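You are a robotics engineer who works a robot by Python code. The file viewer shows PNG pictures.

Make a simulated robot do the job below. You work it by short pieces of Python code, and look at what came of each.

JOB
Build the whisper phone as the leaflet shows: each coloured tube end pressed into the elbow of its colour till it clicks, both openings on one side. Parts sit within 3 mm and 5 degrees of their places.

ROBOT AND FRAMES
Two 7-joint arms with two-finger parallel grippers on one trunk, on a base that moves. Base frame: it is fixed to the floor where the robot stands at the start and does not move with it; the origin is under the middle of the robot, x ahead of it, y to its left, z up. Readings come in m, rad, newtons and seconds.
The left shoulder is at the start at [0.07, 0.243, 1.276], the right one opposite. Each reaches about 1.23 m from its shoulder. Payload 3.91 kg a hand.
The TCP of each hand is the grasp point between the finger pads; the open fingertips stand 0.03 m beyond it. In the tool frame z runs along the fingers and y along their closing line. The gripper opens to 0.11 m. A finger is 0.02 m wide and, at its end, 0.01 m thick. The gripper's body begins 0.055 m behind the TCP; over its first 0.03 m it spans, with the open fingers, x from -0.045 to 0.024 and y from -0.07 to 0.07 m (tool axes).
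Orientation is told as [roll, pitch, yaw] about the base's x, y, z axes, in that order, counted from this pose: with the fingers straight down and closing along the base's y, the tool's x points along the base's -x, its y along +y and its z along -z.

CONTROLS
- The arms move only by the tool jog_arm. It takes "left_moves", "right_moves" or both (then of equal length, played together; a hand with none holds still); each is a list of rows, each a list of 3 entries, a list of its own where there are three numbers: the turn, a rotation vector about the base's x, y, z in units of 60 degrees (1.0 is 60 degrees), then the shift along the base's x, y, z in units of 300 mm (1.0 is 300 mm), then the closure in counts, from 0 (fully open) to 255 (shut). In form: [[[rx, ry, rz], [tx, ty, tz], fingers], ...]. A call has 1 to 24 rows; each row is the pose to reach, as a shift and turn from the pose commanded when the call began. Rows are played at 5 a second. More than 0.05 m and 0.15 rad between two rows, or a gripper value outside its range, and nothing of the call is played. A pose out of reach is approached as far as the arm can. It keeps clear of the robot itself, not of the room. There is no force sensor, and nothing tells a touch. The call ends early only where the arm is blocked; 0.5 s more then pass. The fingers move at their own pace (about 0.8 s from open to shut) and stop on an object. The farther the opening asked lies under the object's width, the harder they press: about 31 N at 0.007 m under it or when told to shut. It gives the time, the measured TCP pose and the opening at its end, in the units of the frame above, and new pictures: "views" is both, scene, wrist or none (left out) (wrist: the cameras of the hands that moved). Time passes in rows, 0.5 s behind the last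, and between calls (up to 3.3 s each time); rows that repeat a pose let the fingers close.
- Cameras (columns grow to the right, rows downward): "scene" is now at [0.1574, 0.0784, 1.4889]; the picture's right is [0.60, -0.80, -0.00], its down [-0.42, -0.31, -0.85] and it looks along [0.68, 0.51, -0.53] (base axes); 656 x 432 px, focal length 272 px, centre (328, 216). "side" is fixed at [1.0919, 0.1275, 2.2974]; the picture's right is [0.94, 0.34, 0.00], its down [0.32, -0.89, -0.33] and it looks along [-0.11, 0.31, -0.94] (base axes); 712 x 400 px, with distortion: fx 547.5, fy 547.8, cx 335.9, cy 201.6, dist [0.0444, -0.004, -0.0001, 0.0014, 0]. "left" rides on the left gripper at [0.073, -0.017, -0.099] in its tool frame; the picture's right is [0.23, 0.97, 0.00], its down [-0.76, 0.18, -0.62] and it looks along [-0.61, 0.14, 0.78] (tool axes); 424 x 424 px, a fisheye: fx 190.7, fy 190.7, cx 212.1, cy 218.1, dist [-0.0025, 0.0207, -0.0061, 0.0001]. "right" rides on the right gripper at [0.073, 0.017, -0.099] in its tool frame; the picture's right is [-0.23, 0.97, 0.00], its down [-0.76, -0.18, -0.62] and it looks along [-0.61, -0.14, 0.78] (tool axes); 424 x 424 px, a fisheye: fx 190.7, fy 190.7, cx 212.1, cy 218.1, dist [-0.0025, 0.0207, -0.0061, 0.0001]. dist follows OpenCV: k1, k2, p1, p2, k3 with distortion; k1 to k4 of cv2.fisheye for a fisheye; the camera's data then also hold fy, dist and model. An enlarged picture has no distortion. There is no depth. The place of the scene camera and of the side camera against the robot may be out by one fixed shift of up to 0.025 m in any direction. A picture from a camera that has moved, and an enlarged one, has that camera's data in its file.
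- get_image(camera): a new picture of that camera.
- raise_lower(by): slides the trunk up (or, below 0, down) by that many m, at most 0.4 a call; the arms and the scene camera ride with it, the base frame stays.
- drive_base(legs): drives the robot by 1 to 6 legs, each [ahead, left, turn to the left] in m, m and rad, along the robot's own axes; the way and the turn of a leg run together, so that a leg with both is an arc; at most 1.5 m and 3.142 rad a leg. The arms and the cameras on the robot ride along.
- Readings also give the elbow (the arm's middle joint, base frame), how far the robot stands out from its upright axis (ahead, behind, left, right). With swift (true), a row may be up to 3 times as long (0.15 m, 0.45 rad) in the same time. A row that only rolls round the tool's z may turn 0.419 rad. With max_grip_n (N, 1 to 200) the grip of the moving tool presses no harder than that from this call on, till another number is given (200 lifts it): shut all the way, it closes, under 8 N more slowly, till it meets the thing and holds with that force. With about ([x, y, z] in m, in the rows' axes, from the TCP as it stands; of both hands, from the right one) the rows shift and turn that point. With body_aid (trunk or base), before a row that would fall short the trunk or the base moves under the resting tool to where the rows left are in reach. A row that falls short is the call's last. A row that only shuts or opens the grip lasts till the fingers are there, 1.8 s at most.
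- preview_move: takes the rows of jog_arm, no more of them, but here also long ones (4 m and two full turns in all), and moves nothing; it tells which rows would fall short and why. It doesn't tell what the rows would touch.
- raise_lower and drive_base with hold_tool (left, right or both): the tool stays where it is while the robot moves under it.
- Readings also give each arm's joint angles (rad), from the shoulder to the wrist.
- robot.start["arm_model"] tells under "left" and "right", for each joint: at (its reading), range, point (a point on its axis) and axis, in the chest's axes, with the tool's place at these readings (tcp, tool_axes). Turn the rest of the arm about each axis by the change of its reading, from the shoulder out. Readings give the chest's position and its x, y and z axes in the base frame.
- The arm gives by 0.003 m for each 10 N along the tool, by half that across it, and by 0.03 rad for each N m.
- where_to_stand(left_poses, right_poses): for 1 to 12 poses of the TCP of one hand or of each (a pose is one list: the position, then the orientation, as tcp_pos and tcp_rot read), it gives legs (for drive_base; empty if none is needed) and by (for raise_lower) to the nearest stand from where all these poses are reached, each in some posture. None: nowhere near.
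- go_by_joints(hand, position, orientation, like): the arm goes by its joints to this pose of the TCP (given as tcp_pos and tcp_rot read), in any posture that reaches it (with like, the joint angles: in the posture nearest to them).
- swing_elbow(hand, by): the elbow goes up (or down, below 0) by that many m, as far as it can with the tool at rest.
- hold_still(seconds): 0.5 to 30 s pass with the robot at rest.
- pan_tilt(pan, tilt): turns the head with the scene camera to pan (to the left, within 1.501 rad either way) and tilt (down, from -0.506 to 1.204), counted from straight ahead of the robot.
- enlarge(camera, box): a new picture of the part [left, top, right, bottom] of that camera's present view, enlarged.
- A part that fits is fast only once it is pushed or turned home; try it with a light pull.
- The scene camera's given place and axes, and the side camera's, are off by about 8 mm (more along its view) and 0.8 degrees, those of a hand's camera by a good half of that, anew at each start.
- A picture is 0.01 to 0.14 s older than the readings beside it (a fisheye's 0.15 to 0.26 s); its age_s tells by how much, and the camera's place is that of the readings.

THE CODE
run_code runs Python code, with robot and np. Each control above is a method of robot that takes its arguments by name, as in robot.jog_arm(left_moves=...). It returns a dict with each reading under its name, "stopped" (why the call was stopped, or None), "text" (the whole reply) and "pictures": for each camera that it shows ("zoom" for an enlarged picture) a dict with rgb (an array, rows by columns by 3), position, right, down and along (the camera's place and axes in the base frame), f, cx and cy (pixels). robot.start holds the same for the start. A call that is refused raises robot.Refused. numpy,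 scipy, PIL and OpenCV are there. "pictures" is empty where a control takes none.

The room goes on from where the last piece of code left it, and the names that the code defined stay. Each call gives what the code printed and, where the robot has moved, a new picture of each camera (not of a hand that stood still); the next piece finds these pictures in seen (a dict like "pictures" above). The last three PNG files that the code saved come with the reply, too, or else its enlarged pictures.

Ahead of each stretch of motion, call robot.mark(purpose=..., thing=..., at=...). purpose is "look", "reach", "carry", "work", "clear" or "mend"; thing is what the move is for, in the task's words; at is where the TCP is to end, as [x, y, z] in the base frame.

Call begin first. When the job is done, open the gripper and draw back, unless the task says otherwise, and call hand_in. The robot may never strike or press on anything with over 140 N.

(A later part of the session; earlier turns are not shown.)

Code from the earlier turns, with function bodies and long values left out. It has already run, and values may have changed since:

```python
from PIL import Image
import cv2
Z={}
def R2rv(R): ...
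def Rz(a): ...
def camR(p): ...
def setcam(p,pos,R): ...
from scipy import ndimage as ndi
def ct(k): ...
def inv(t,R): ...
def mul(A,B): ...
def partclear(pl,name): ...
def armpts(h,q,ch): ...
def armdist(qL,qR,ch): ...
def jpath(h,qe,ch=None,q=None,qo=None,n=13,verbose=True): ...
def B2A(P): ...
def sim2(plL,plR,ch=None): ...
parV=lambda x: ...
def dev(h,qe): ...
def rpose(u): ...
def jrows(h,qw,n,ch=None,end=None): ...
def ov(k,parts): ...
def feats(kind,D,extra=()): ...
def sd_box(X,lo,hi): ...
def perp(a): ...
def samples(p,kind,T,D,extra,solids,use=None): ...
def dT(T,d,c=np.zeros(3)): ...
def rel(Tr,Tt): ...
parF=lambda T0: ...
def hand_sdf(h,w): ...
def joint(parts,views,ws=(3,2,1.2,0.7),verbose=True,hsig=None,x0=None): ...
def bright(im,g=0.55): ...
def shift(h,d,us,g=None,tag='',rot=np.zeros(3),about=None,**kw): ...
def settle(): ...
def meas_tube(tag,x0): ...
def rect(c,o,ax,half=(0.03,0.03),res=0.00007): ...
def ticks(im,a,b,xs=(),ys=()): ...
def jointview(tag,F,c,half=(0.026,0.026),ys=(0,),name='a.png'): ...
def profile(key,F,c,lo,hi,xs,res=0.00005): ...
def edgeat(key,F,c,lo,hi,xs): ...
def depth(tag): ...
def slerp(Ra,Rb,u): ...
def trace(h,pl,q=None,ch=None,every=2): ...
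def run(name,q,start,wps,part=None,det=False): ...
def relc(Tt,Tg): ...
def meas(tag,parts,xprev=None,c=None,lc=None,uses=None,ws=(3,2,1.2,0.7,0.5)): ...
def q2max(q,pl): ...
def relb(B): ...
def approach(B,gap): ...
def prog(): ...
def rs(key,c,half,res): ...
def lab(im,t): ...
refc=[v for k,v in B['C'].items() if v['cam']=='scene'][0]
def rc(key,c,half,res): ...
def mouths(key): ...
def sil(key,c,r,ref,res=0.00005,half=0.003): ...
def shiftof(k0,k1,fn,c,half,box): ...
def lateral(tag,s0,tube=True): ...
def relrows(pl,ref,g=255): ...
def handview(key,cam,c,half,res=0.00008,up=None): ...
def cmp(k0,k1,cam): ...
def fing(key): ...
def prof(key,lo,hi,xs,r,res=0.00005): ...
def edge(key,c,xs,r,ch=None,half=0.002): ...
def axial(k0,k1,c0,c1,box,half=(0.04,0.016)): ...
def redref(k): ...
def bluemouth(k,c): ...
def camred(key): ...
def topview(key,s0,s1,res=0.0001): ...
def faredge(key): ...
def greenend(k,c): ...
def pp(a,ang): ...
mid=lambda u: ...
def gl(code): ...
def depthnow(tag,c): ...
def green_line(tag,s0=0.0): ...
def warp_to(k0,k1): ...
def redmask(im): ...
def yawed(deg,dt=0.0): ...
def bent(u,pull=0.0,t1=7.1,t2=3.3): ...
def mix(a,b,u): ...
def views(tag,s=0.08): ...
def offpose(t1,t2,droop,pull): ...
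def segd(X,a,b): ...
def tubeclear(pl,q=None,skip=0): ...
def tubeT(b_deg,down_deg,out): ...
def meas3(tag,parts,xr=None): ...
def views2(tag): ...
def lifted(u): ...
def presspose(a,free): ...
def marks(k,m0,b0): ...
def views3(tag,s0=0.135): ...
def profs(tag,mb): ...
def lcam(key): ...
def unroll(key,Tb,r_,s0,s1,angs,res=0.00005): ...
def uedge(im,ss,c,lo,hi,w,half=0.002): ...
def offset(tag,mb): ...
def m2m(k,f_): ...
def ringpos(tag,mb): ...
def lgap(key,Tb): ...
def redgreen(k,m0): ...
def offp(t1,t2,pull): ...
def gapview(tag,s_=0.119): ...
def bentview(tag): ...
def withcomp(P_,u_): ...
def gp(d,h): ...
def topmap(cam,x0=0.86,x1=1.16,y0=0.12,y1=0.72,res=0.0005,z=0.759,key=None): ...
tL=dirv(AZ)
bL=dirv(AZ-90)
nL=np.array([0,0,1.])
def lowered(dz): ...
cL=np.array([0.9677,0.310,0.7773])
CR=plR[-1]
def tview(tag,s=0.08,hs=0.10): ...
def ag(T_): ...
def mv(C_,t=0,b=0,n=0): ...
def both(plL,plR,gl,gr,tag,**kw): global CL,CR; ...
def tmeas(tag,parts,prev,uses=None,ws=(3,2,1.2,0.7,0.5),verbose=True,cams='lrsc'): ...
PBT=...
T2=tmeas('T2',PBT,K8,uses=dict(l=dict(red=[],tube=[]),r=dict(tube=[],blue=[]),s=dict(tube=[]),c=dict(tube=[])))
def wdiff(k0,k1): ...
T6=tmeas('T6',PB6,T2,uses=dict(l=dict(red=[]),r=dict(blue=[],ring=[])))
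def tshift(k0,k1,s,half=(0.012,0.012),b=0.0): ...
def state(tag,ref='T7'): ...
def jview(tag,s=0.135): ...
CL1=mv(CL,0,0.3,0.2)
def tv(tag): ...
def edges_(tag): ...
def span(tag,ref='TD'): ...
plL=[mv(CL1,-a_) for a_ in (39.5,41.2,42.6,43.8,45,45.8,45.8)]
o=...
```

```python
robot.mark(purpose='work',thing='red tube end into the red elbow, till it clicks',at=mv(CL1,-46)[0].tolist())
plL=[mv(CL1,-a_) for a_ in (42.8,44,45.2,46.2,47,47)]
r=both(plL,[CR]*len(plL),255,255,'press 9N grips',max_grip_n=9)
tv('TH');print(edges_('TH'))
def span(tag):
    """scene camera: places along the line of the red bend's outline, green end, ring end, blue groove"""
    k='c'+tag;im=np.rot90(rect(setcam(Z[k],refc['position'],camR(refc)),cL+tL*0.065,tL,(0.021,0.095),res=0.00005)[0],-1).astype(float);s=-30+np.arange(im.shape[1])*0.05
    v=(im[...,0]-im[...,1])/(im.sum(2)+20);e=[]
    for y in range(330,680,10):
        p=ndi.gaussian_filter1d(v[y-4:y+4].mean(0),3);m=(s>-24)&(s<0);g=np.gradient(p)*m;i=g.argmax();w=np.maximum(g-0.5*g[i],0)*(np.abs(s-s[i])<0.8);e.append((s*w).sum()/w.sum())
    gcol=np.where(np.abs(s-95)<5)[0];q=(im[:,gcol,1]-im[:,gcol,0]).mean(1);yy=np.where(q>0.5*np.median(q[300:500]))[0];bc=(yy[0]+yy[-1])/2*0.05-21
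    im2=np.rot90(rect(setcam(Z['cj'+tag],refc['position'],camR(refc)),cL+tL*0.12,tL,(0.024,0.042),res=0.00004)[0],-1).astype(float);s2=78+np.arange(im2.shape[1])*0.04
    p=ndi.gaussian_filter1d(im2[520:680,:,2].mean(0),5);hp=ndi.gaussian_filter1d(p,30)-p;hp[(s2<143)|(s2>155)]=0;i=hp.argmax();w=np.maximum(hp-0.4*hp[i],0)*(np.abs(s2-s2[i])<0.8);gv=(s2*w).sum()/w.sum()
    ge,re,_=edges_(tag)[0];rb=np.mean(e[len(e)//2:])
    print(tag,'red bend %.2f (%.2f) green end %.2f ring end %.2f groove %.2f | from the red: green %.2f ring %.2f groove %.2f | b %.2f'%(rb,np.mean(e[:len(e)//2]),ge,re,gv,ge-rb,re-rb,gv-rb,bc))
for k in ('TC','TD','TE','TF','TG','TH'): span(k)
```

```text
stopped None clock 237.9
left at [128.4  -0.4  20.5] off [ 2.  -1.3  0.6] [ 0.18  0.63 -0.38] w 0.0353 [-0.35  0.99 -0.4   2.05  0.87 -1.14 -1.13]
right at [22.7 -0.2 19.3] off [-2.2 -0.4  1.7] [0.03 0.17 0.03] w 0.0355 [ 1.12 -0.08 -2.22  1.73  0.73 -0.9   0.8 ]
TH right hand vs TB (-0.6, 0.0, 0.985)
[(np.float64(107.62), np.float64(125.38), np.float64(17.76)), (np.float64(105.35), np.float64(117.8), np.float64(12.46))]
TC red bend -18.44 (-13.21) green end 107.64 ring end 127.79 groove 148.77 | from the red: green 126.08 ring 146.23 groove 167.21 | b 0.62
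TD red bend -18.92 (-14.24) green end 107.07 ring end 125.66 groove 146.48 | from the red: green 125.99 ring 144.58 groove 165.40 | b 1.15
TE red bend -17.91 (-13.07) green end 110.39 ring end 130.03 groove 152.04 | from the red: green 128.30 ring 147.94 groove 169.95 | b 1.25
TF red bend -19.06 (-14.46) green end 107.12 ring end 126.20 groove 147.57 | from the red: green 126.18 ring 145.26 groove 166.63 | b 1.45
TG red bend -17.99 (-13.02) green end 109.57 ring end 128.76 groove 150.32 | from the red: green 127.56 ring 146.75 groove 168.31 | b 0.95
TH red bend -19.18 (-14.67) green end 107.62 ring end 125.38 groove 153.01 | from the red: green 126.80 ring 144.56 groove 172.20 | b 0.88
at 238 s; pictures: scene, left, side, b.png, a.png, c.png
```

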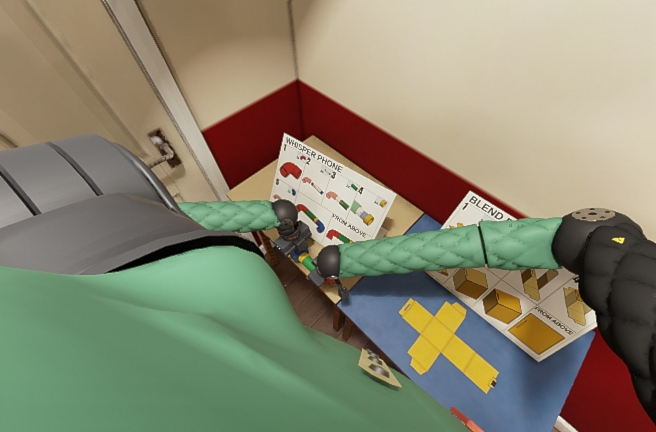

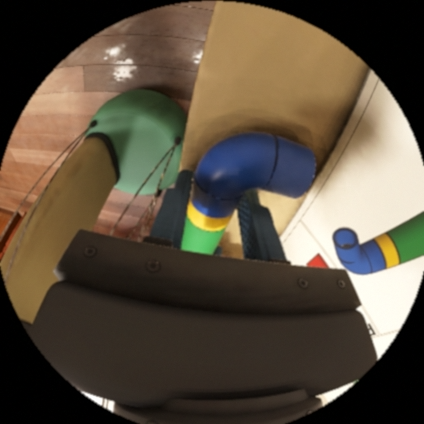

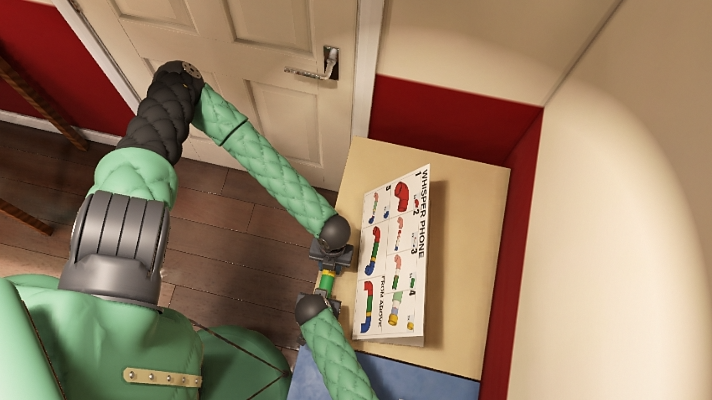

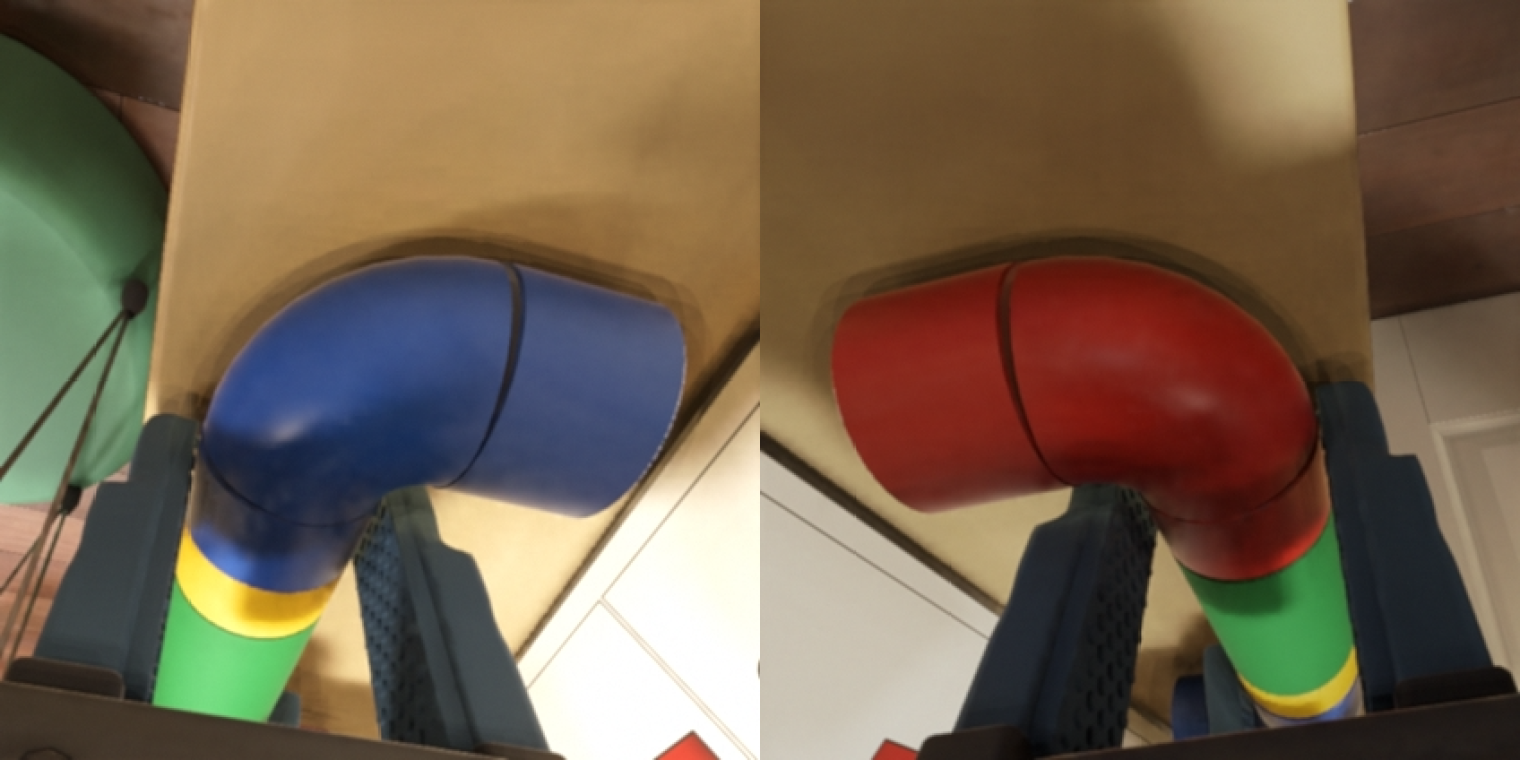

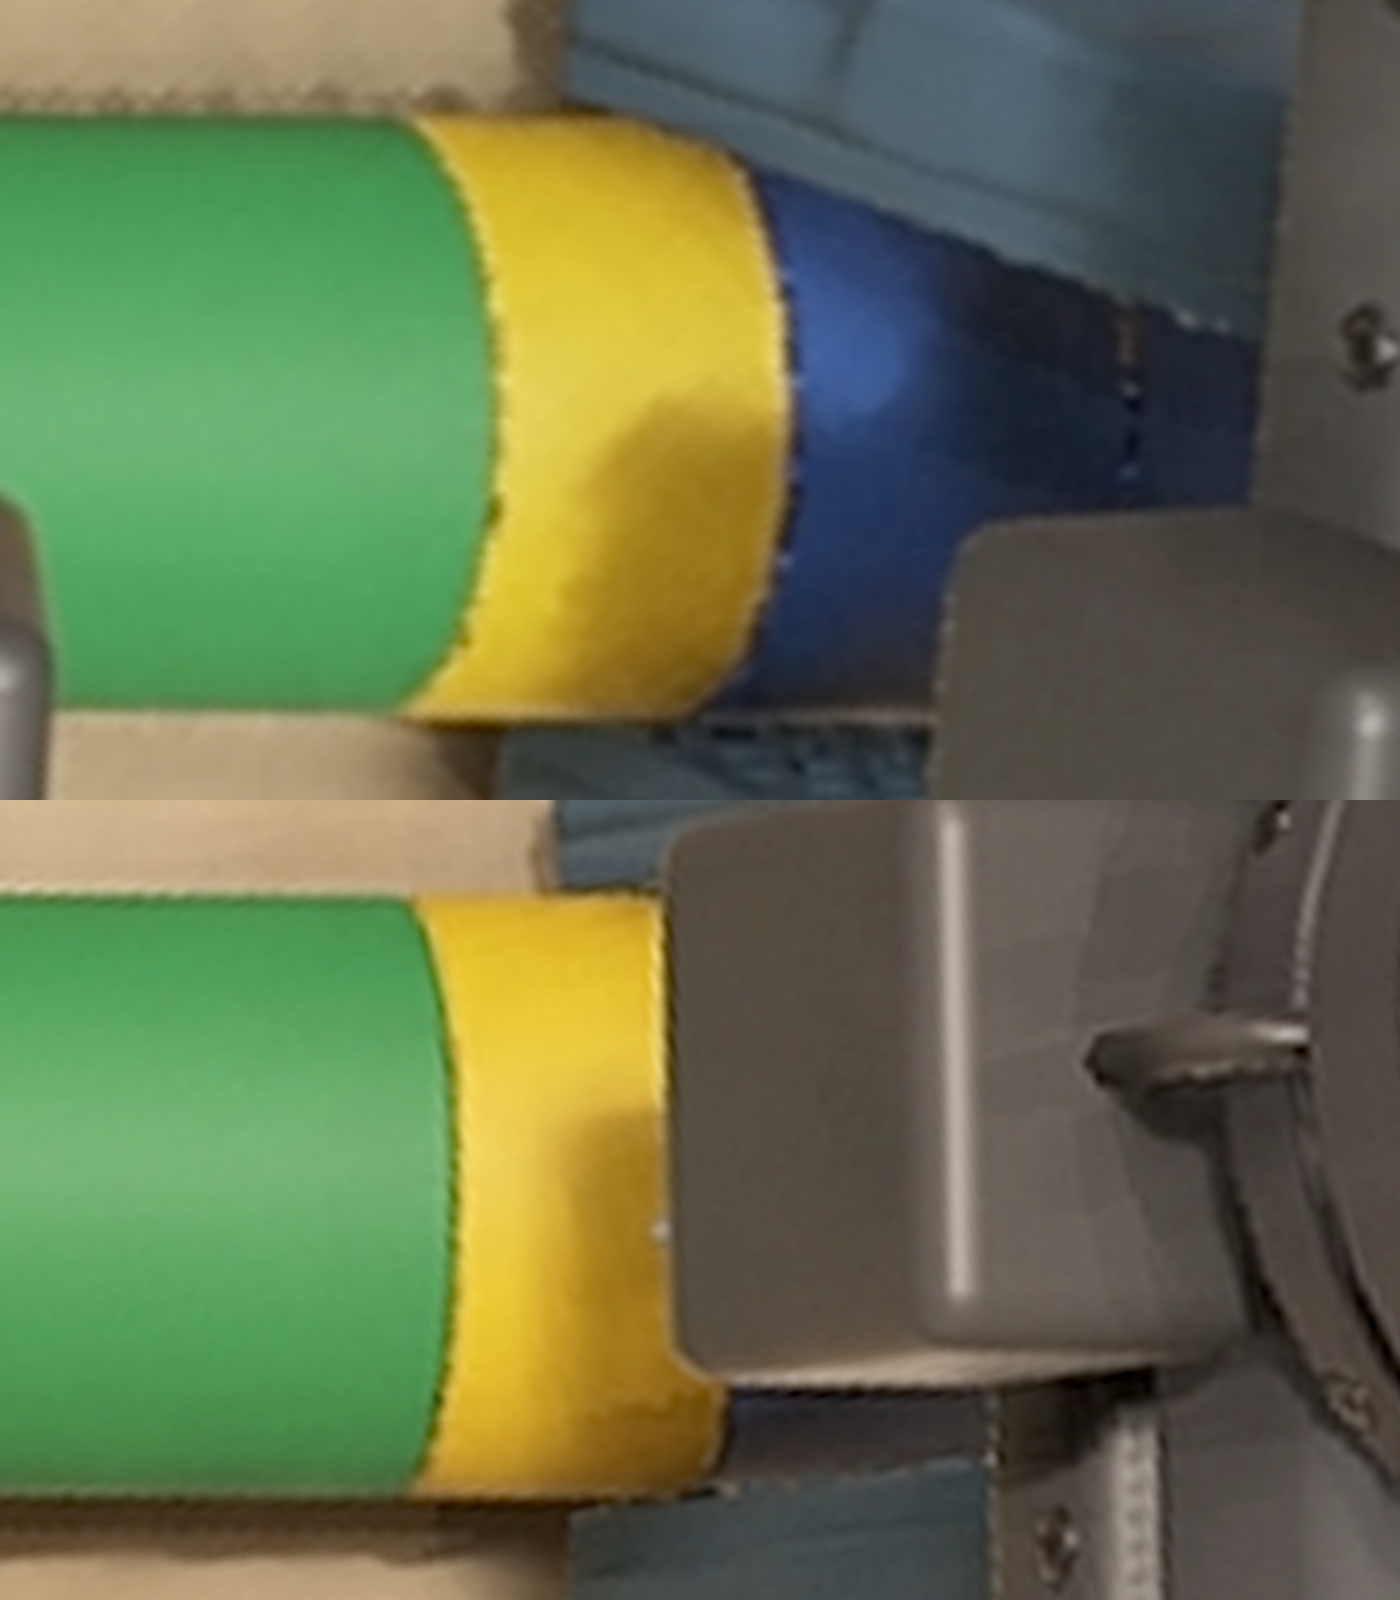

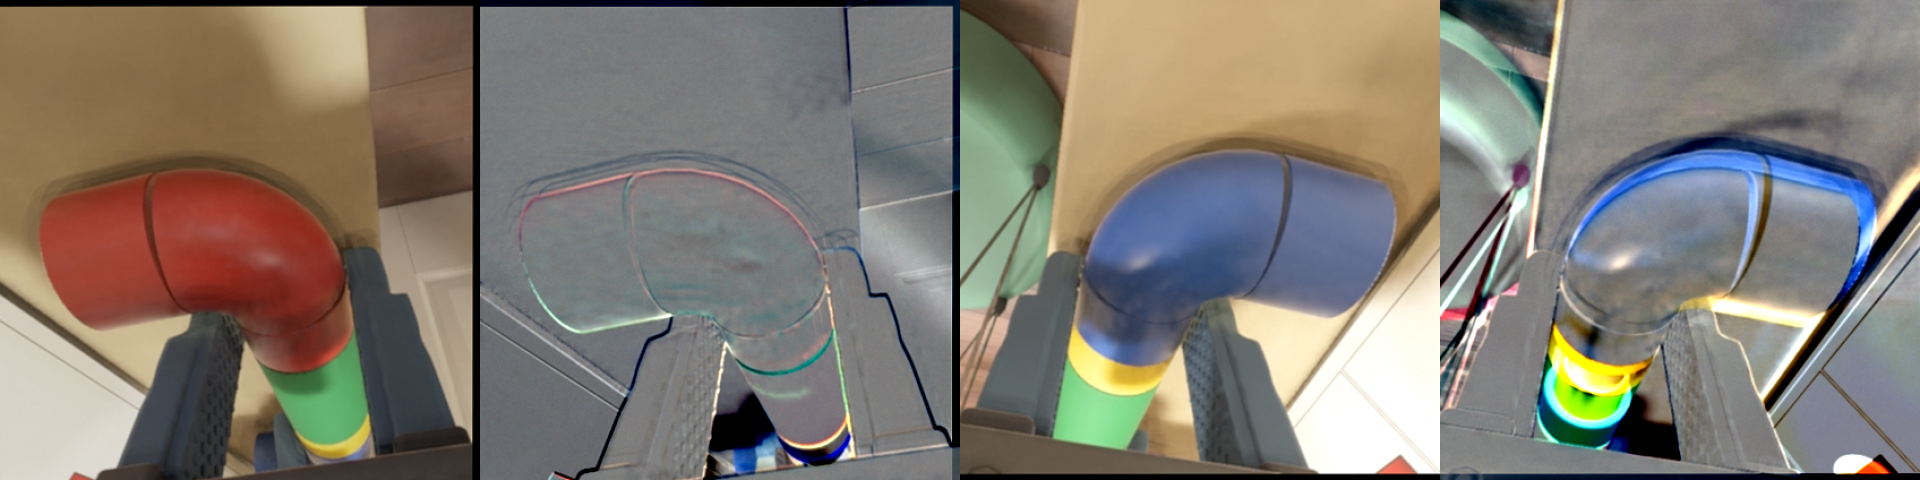

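```python
robot.mark(purpose='work',thing='light pull to check both clicks',at=mv(CL1,-43)[0].tolist())
r=both([mv(CL1,-a_) for a_ in (45.8,44.4,43.0)],None,255,None,'pull 9N grips')
tv('TI')
def span(tag):
    k='c'+tag;im=np.rot90(rect(setcam(Z[k],refc['position'],camR(refc)),cL+tL*0.065,tL,(0.021,0.095),res=0.00005)[0],-1).astype(float);s=-30+np.arange(im.shape[1])*0.05
    v=(im[...,0]-im[...,1])/(im.sum(2)+20);e=[]
    for y in range(510,680,10):
        p=ndi.gaussian_filter1d(v[y-4:y+4].mean(0),3);m=(s>-24)&(s<0);g=np.gradient(p)*m;i=g.argmax();w=np.maximum(g-0.5*g[i],0)*(np.abs(s-s[i])<0.8);e.append((s*w).sum()/w.sum())
    ge,re,_=edges_(tag)[0];rb=np.mean(e)
    im2=np.rot90(rect(setcam(Z['cj'+tag],refc['position'],camR(refc)),cL+tL*0.12,tL,(0.024,0.042),res=0.00004)[0],-1).astype(float);s2=78+np.arange(im2.shape[1])*0.04
    p=ndi.gaussian_filter1d(im2[540:700,:,2].mean(0),5);hp=ndi.gaussian_filter1d(p,30)-p;hp[(s2<re+19)|(s2>re+24.5)]=0;i=hp.argmax();w=np.maximum(hp-0.4*hp[i],0)*(np.abs(s2-s2[i])<0.8);gv=(s2*w).sum()/w.sum()
    print(tag,'red bend %.2f | from the red: green %.2f ring %.2f groove %.2f'%(rb,ge-rb,re-rb,gv-rb))
for k in ('TC','TD','TE','TF','TG','TH','TI'): span(k)
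```

```text
stopped None clock 238.8
left at [132.   0.  19.] off [ 1.5 -0.9 -0.9] [ 0.01  0.4  -0.29] w 0.0353 [-0.36  0.99 -0.4   2.05  0.88 -1.13 -1.14]
right at [23.2 -0.4 19. ] off [-1.7 -0.6  1.4] [0.09 0.06 0.1 ] w 0.0355 [ 1.12 -0.08 -2.22  1.72  0.73 -0.9   0.8 ]
TI right hand vs TB (0.1, -0.3, 0.983)
TC red bend -18.58 | from the red: green 126.22 ring 146.37 groove 167.39
TD red bend -19.04 | from the red: green 126.11 ring 144.70 groove 165.57
TE red bend -18.02 | from the red: green 128.41 ring 148.05 groove 170.14
TF red bend -19.18 | from the red: green 126.30 ring 145.38 groove 166.82
TG red bend -18.10 | from the red: green 127.67 ring 146.86 groove 168.42
TH red bend -19.30 | from the red: green 126.92 ring 144.68 groove 165.58
TI red bend -18.25 | from the red: green 127.06 ring 145.34 groove 166.89
at 239 s; pictures: scene, side, b.png, a.png, c.png
```

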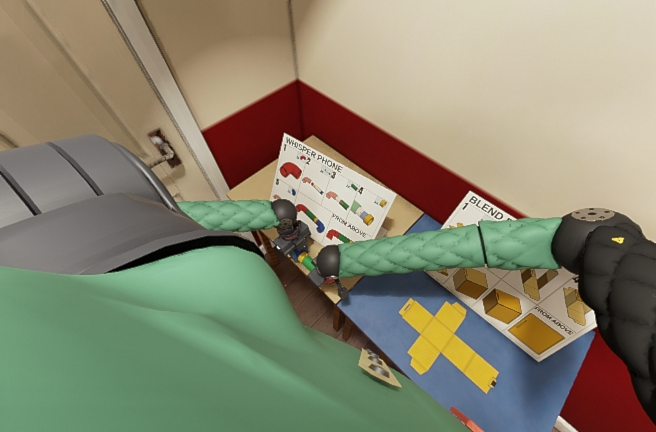

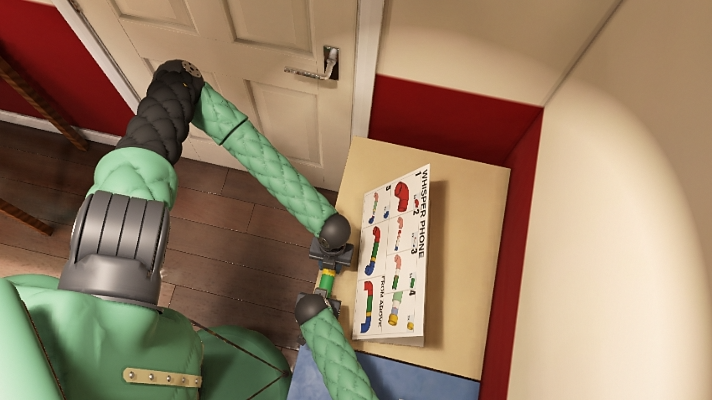

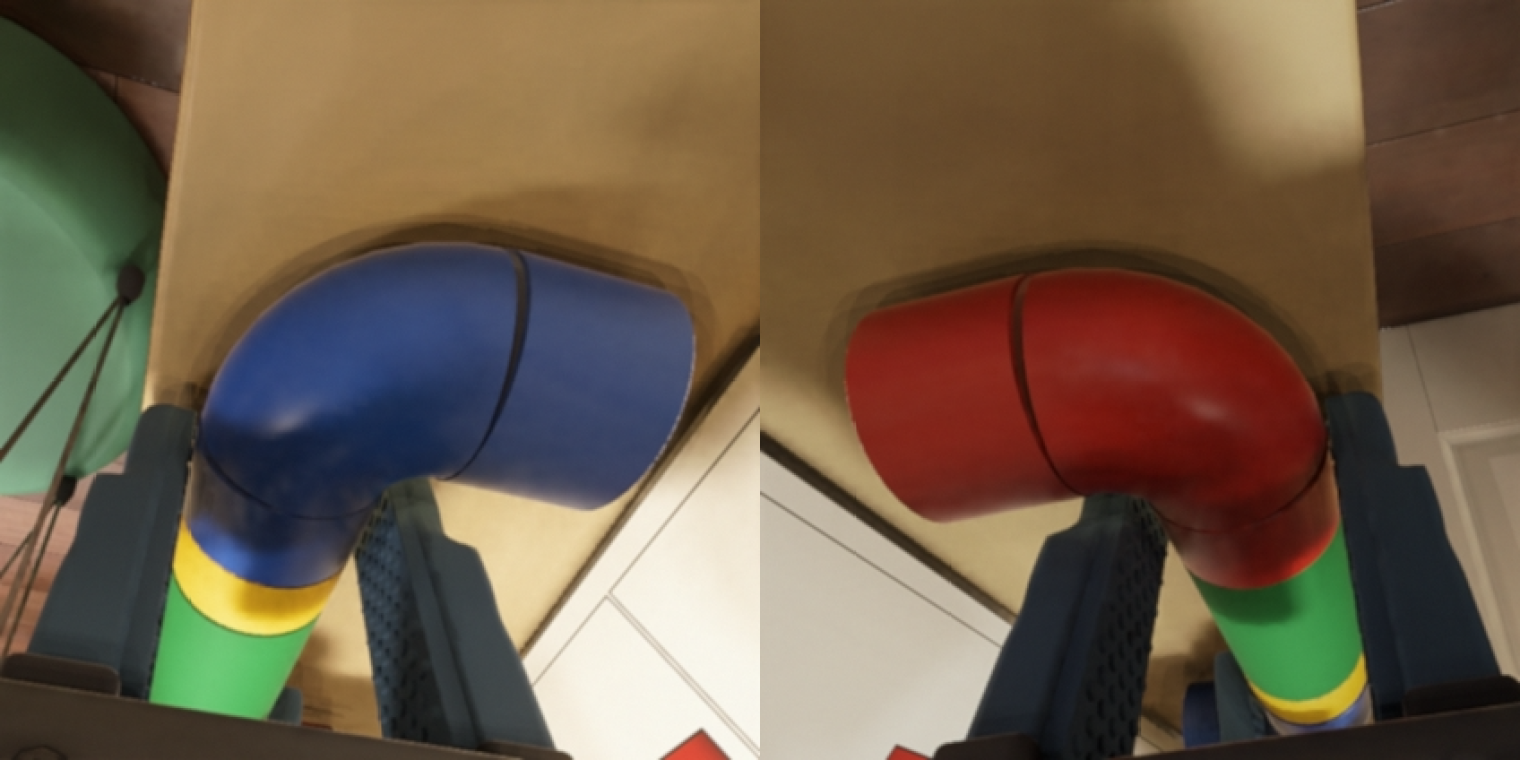

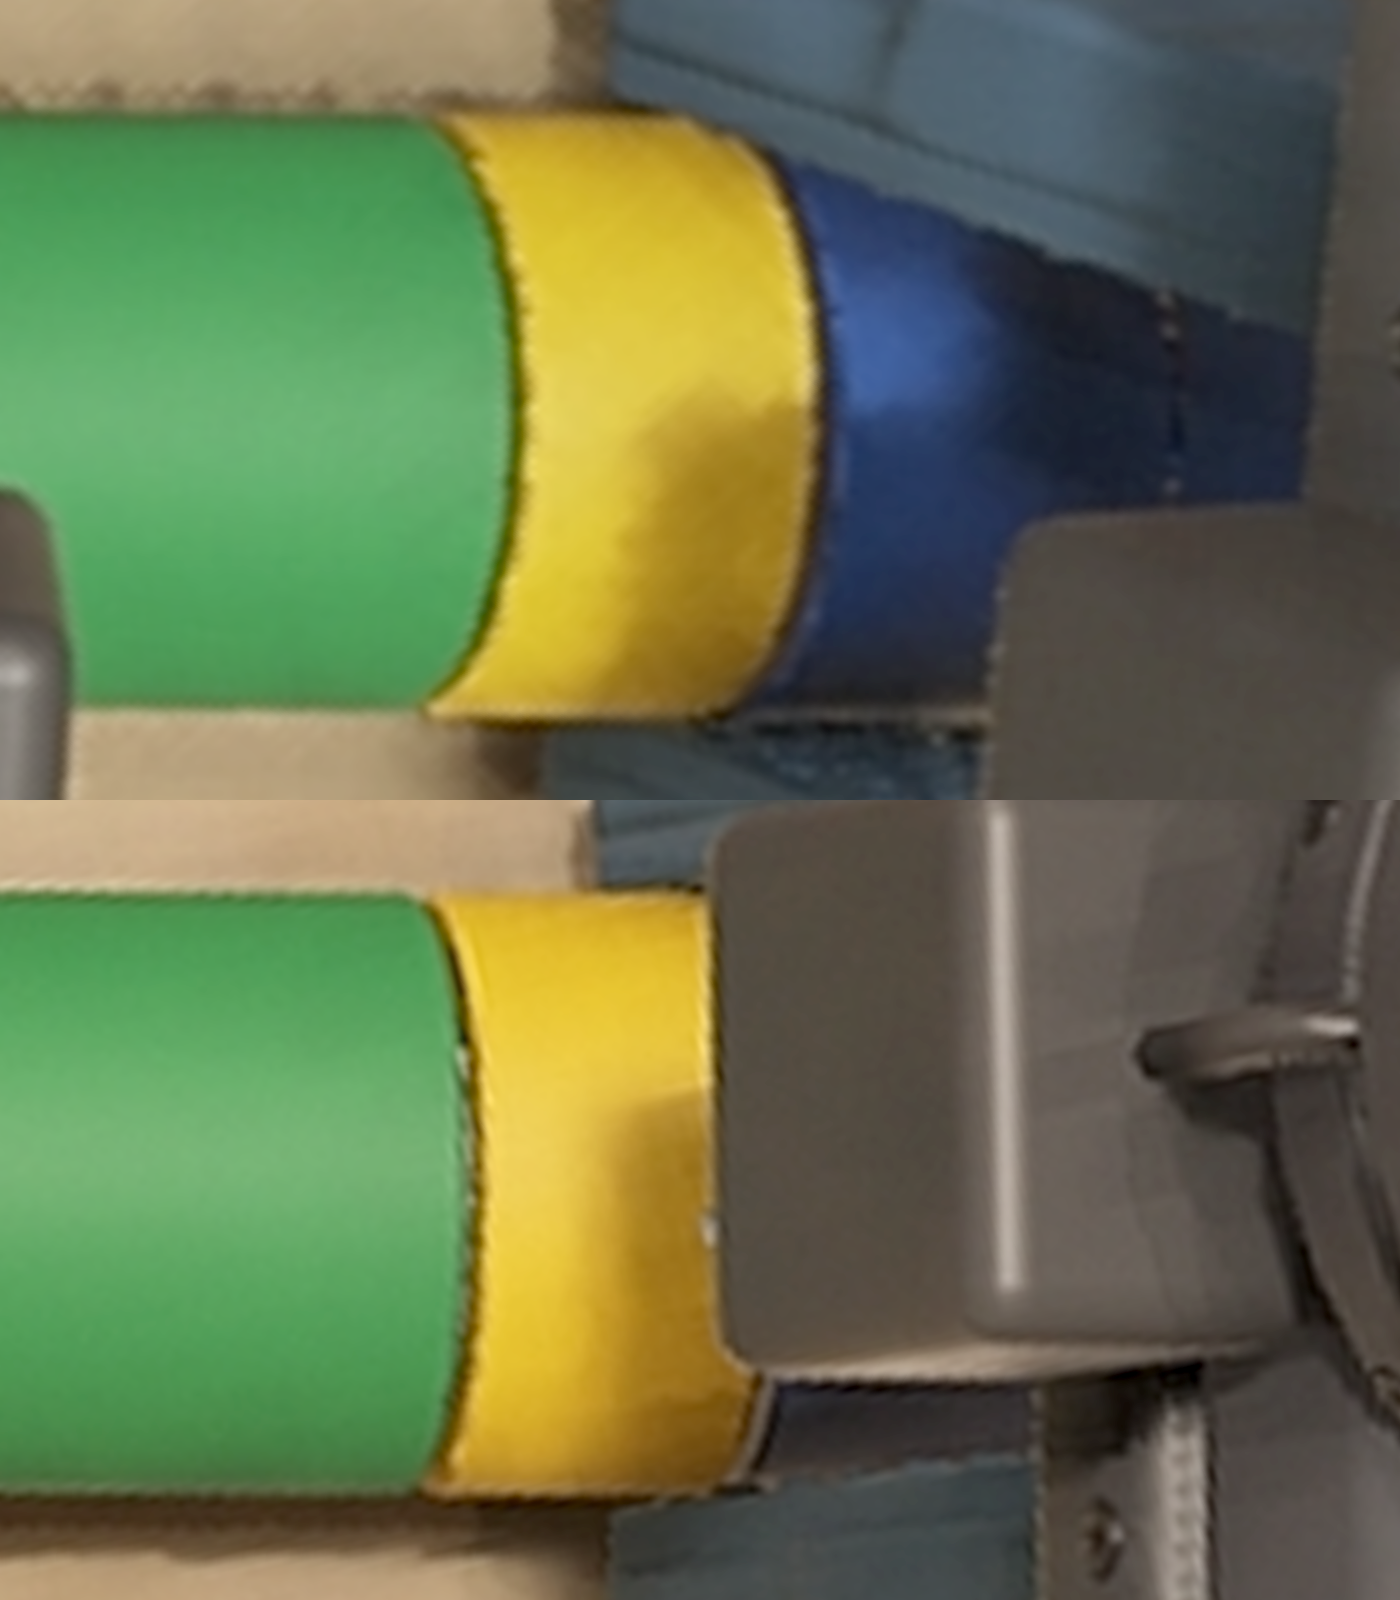

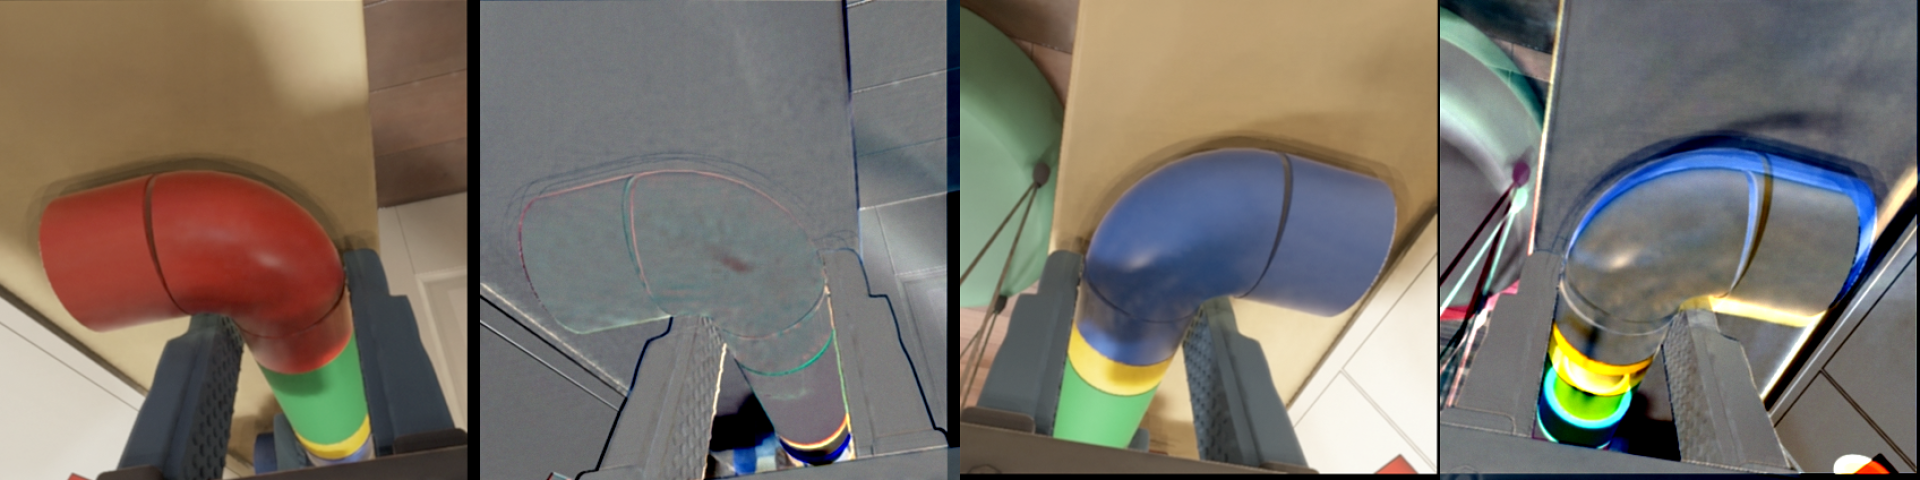

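```python
r=both([mv(CL1,-a_) for a_ in (42.2,41.5)],None,255,None,'pull on 1.5')
tv('TJ')
for k in ('TG','TH','TI','TJ'): span(k)
```

```text
stopped None clock 239.3
left at [131.9  -0.3  21.3] off [-0.  -1.2  1.4] [ 0.07  0.4  -0.47] w 0.0353 [-0.35  0.99 -0.4   2.04  0.88 -1.13 -1.14]
right at [23.3 -0.3 18.9] off [-1.6 -0.5  1.3] [0.09 0.06 0.1 ] w 0.0355 [ 1.12 -0.08 -2.22  1.72  0.73 -0.9   0.8 ]
TJ right hand vs TB (0.2, -0.2, 0.985)
TG red bend -18.10 | from the red: green 127.67 ring 146.86 groove 168.42
TH red bend -19.30 | from the red: green 126.92 ring 144.68 groove 165.58
TI red bend -18.25 | from the red: green 127.06 ring 145.34 groove 166.89
TJ red bend -18.08 | from the red: green 127.50 ring 146.04 groove 167.60
at 239 s; pictures: scene, side, b.png, a.png, c.png
```

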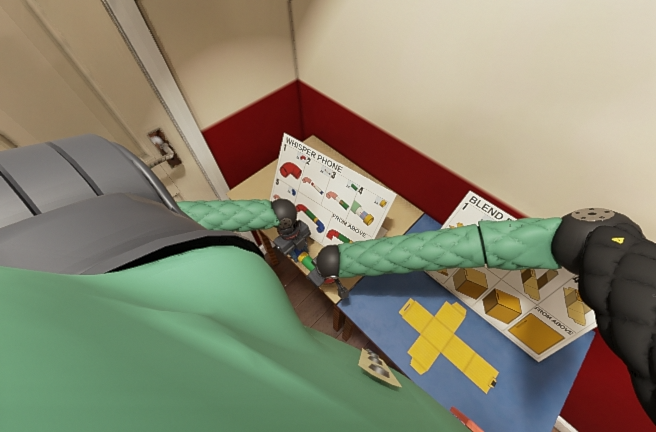

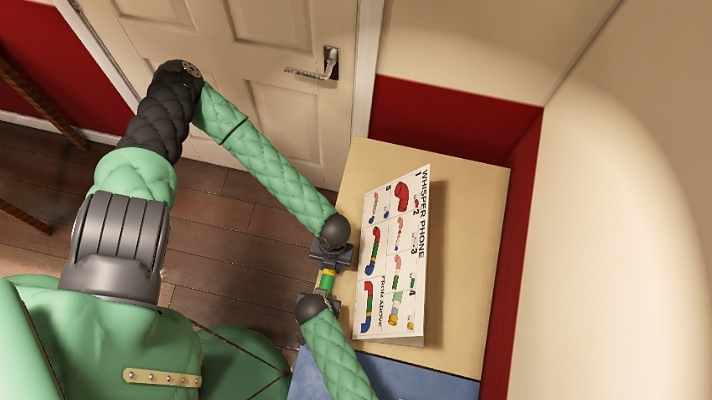

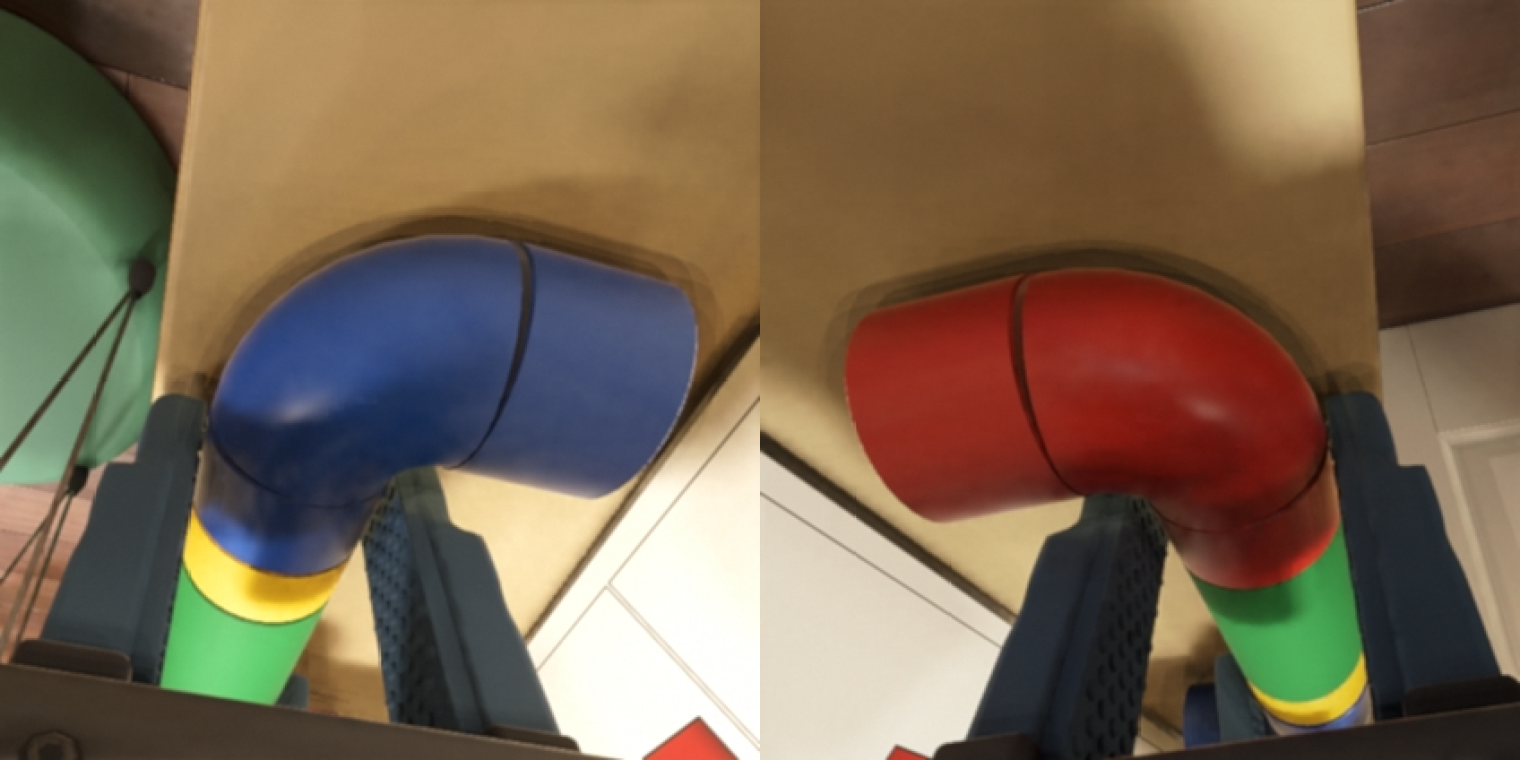

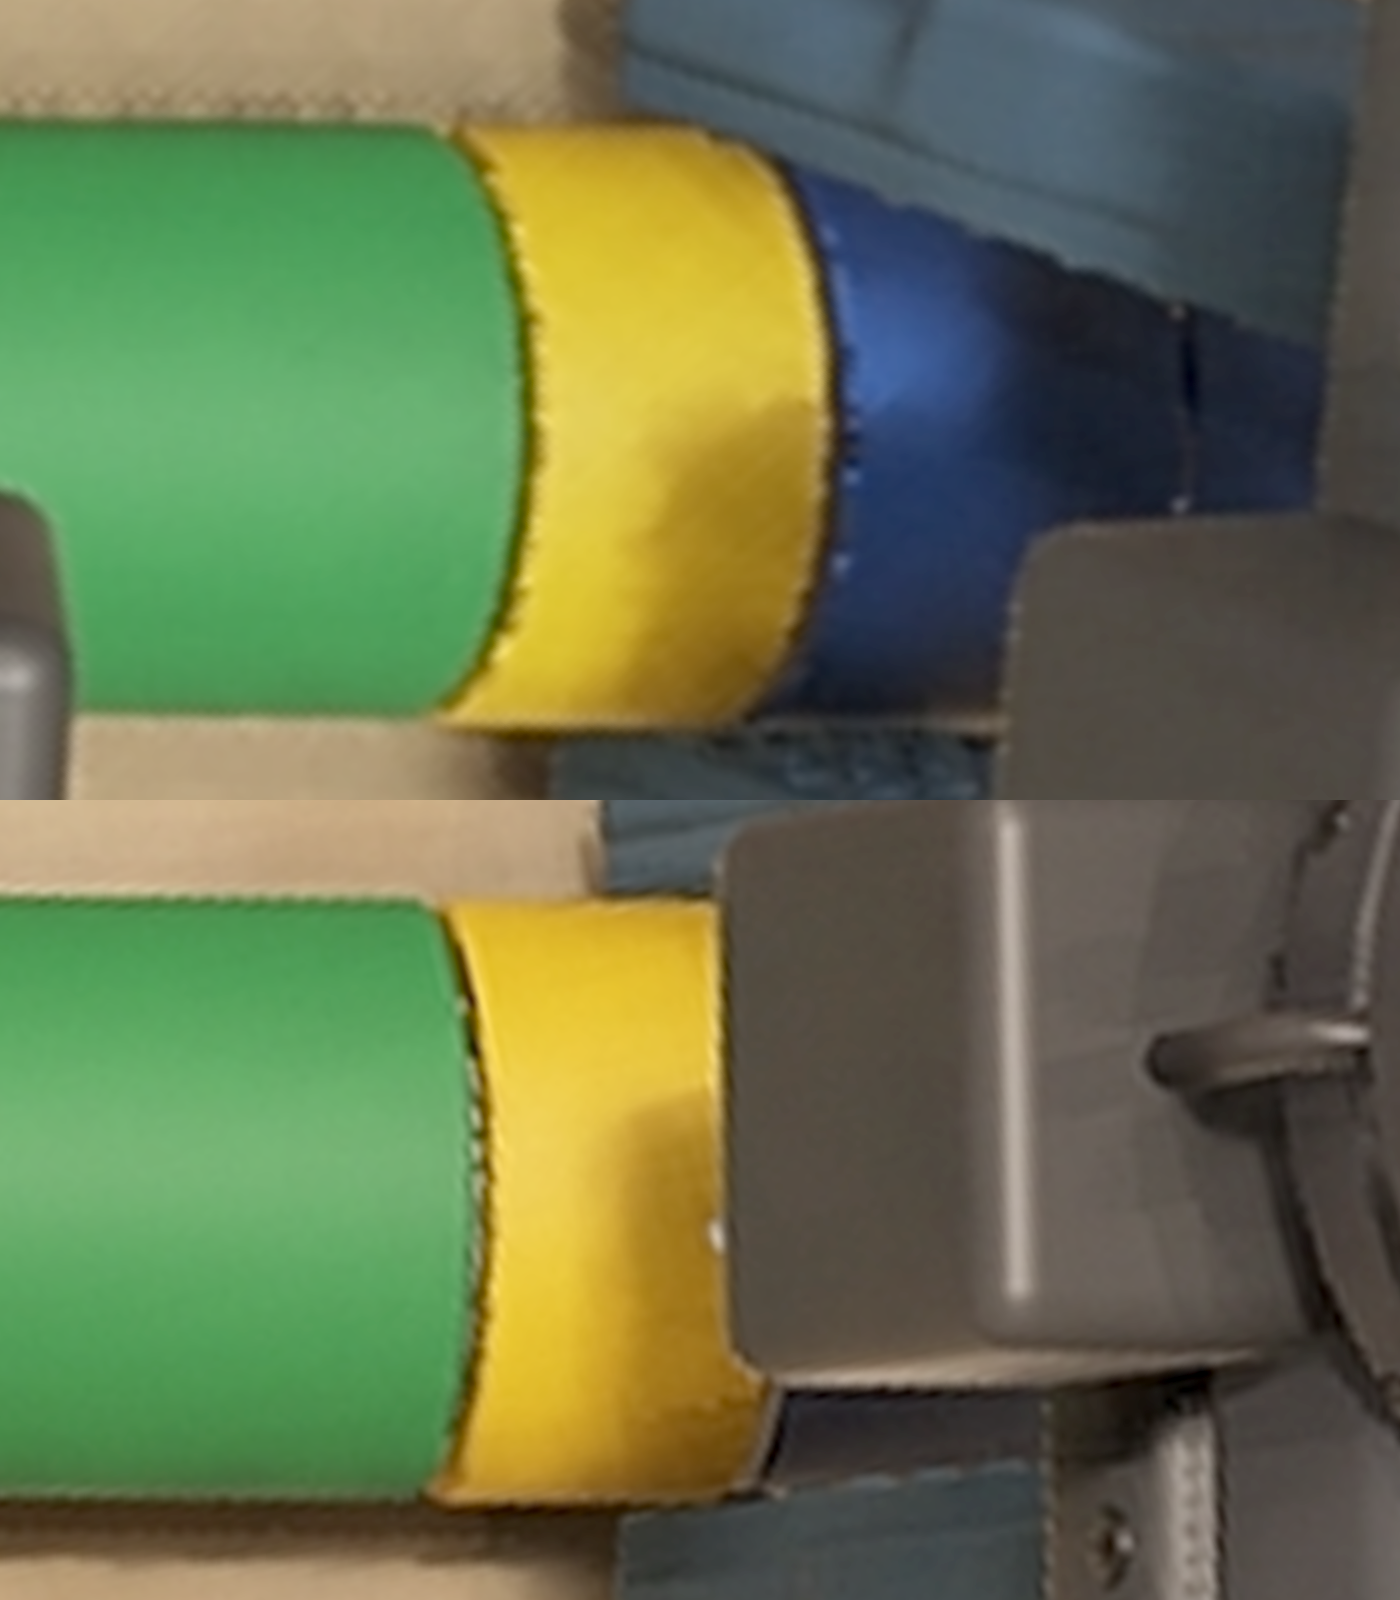

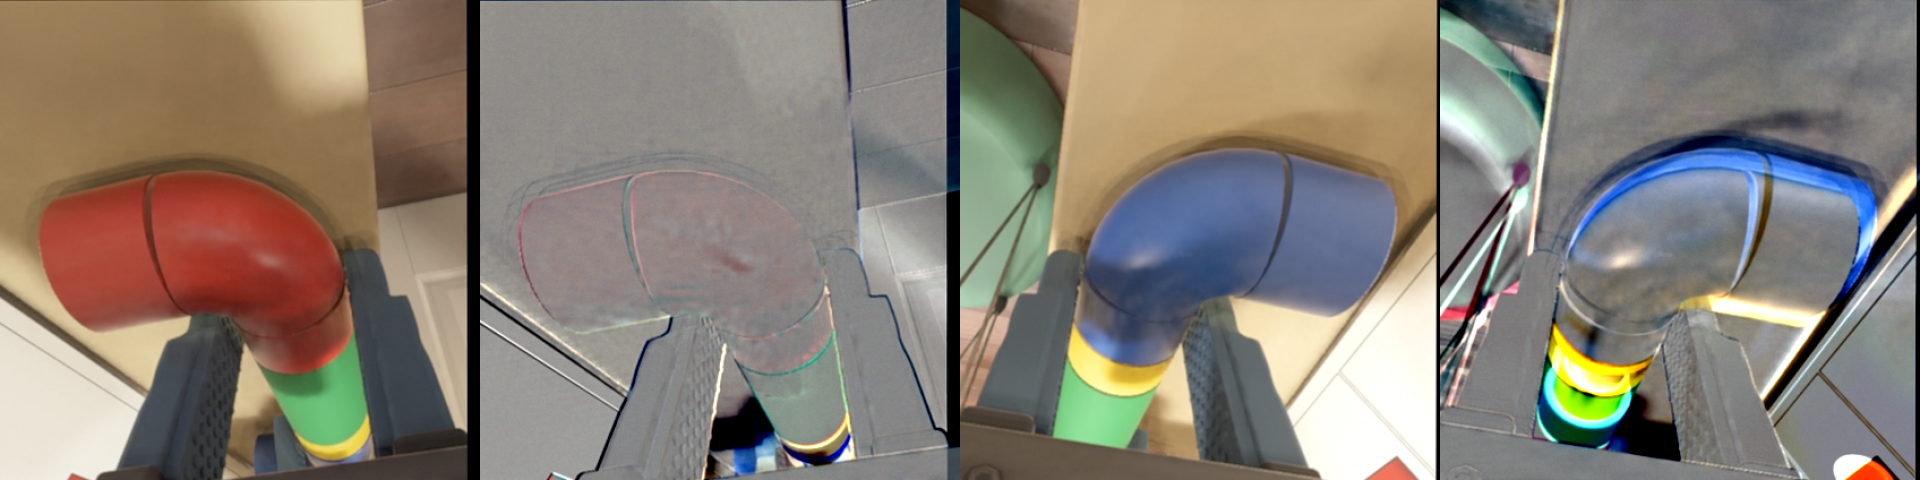

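```python
PBJ=dict(PBT,red=dict(PBT['red'],T=T6['In']['red']),tube=dict(PBT['tube'],T=(np.array([0.0238,0,0]),PBT['tube']['T'][1]),sig=[.0003,.0003,.0005,.015,.015,.0001]),
  green=dict(PBT['green'],T=(np.array([0,0,0.0198]),np.eye(3)),sig=[.0003,.0003,.0008,.003,.003,.0001]),ring=dict(PBT['ring'],T=(np.array([0,0,0.0824]),np.eye(3)),sig=[.0003,.0003,.0008,.006,.006,.0001]),
  blue=dict(PBT['blue'],T=dT(T2['In']['blue'],np.r_[-0.005,0,0,0,0,0])))
TJ=tmeas('TJ',PBJ,T2,uses=dict(l=dict(red=[],tube=[]),r=dict(tube=[],blue=[]),s=dict(tube=[]),c=dict(tube=[])),verbose=False)
print(ag(TJ['In']['red']),ag(TJ['In']['blue']))
for k,old in (('red',T6['In']['red']),('blue',T2['In']['blue'])):
    d=mul(inv(*old),TJ['In'][k]);print(k,'moved in hand',np.round((d[0]+d[1]@[0.032,0,0]-[0.032,0,0])*1e3,2),np.degrees(R2rv(d[1])).round(2))
M_=np.c_[tL,bL,nL]
for nm in ('CL','CL0','CL1','CLblue','CR','CR0','CRb','CRred'): print(nm,((globals()[nm][0]-cL)@M_*1e3).round(1))
```

```text
red mouth [41.12 -1.45  2.16] axis b,n [-0.33  0.92] roll 0.16
tube start [22.89 -1.38  1.64] axis b,n [ 0.47 -0.21] 
green start [43.16 -1.3   1.44] axis b,n [ 0.47 -0.24] 
ring start [104.72  -0.65   1.24] axis b,n [ 0.49 -0.01] 
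blue mouth [121.47  -0.28   1.38] axis b,n [ 0.4  -0.29] roll -0.69
0.03225087511121979 0.036266573574971
red moved in hand [ 0.1  -0.03 -0.31] [ 0.01 -0.44 -0.02]
blue moved in hand [-5.75  0.1   0.83] [-0.37 -0.61 -1.44]
CL [132.    0.9  19.9]
CL0 [136.5   0.3  19.7]
CL1 [173.5   0.9  19.9]
CLblue [173.5   0.3  19.7]
CR [24.9  0.2 17.6]
CR0 [-13.1   0.   17.8]
CRb [20.2  0.3 17.8]
CRred [-11.6  -0.3  17.8]
at 239 s; pictures: a.png, b.png
```

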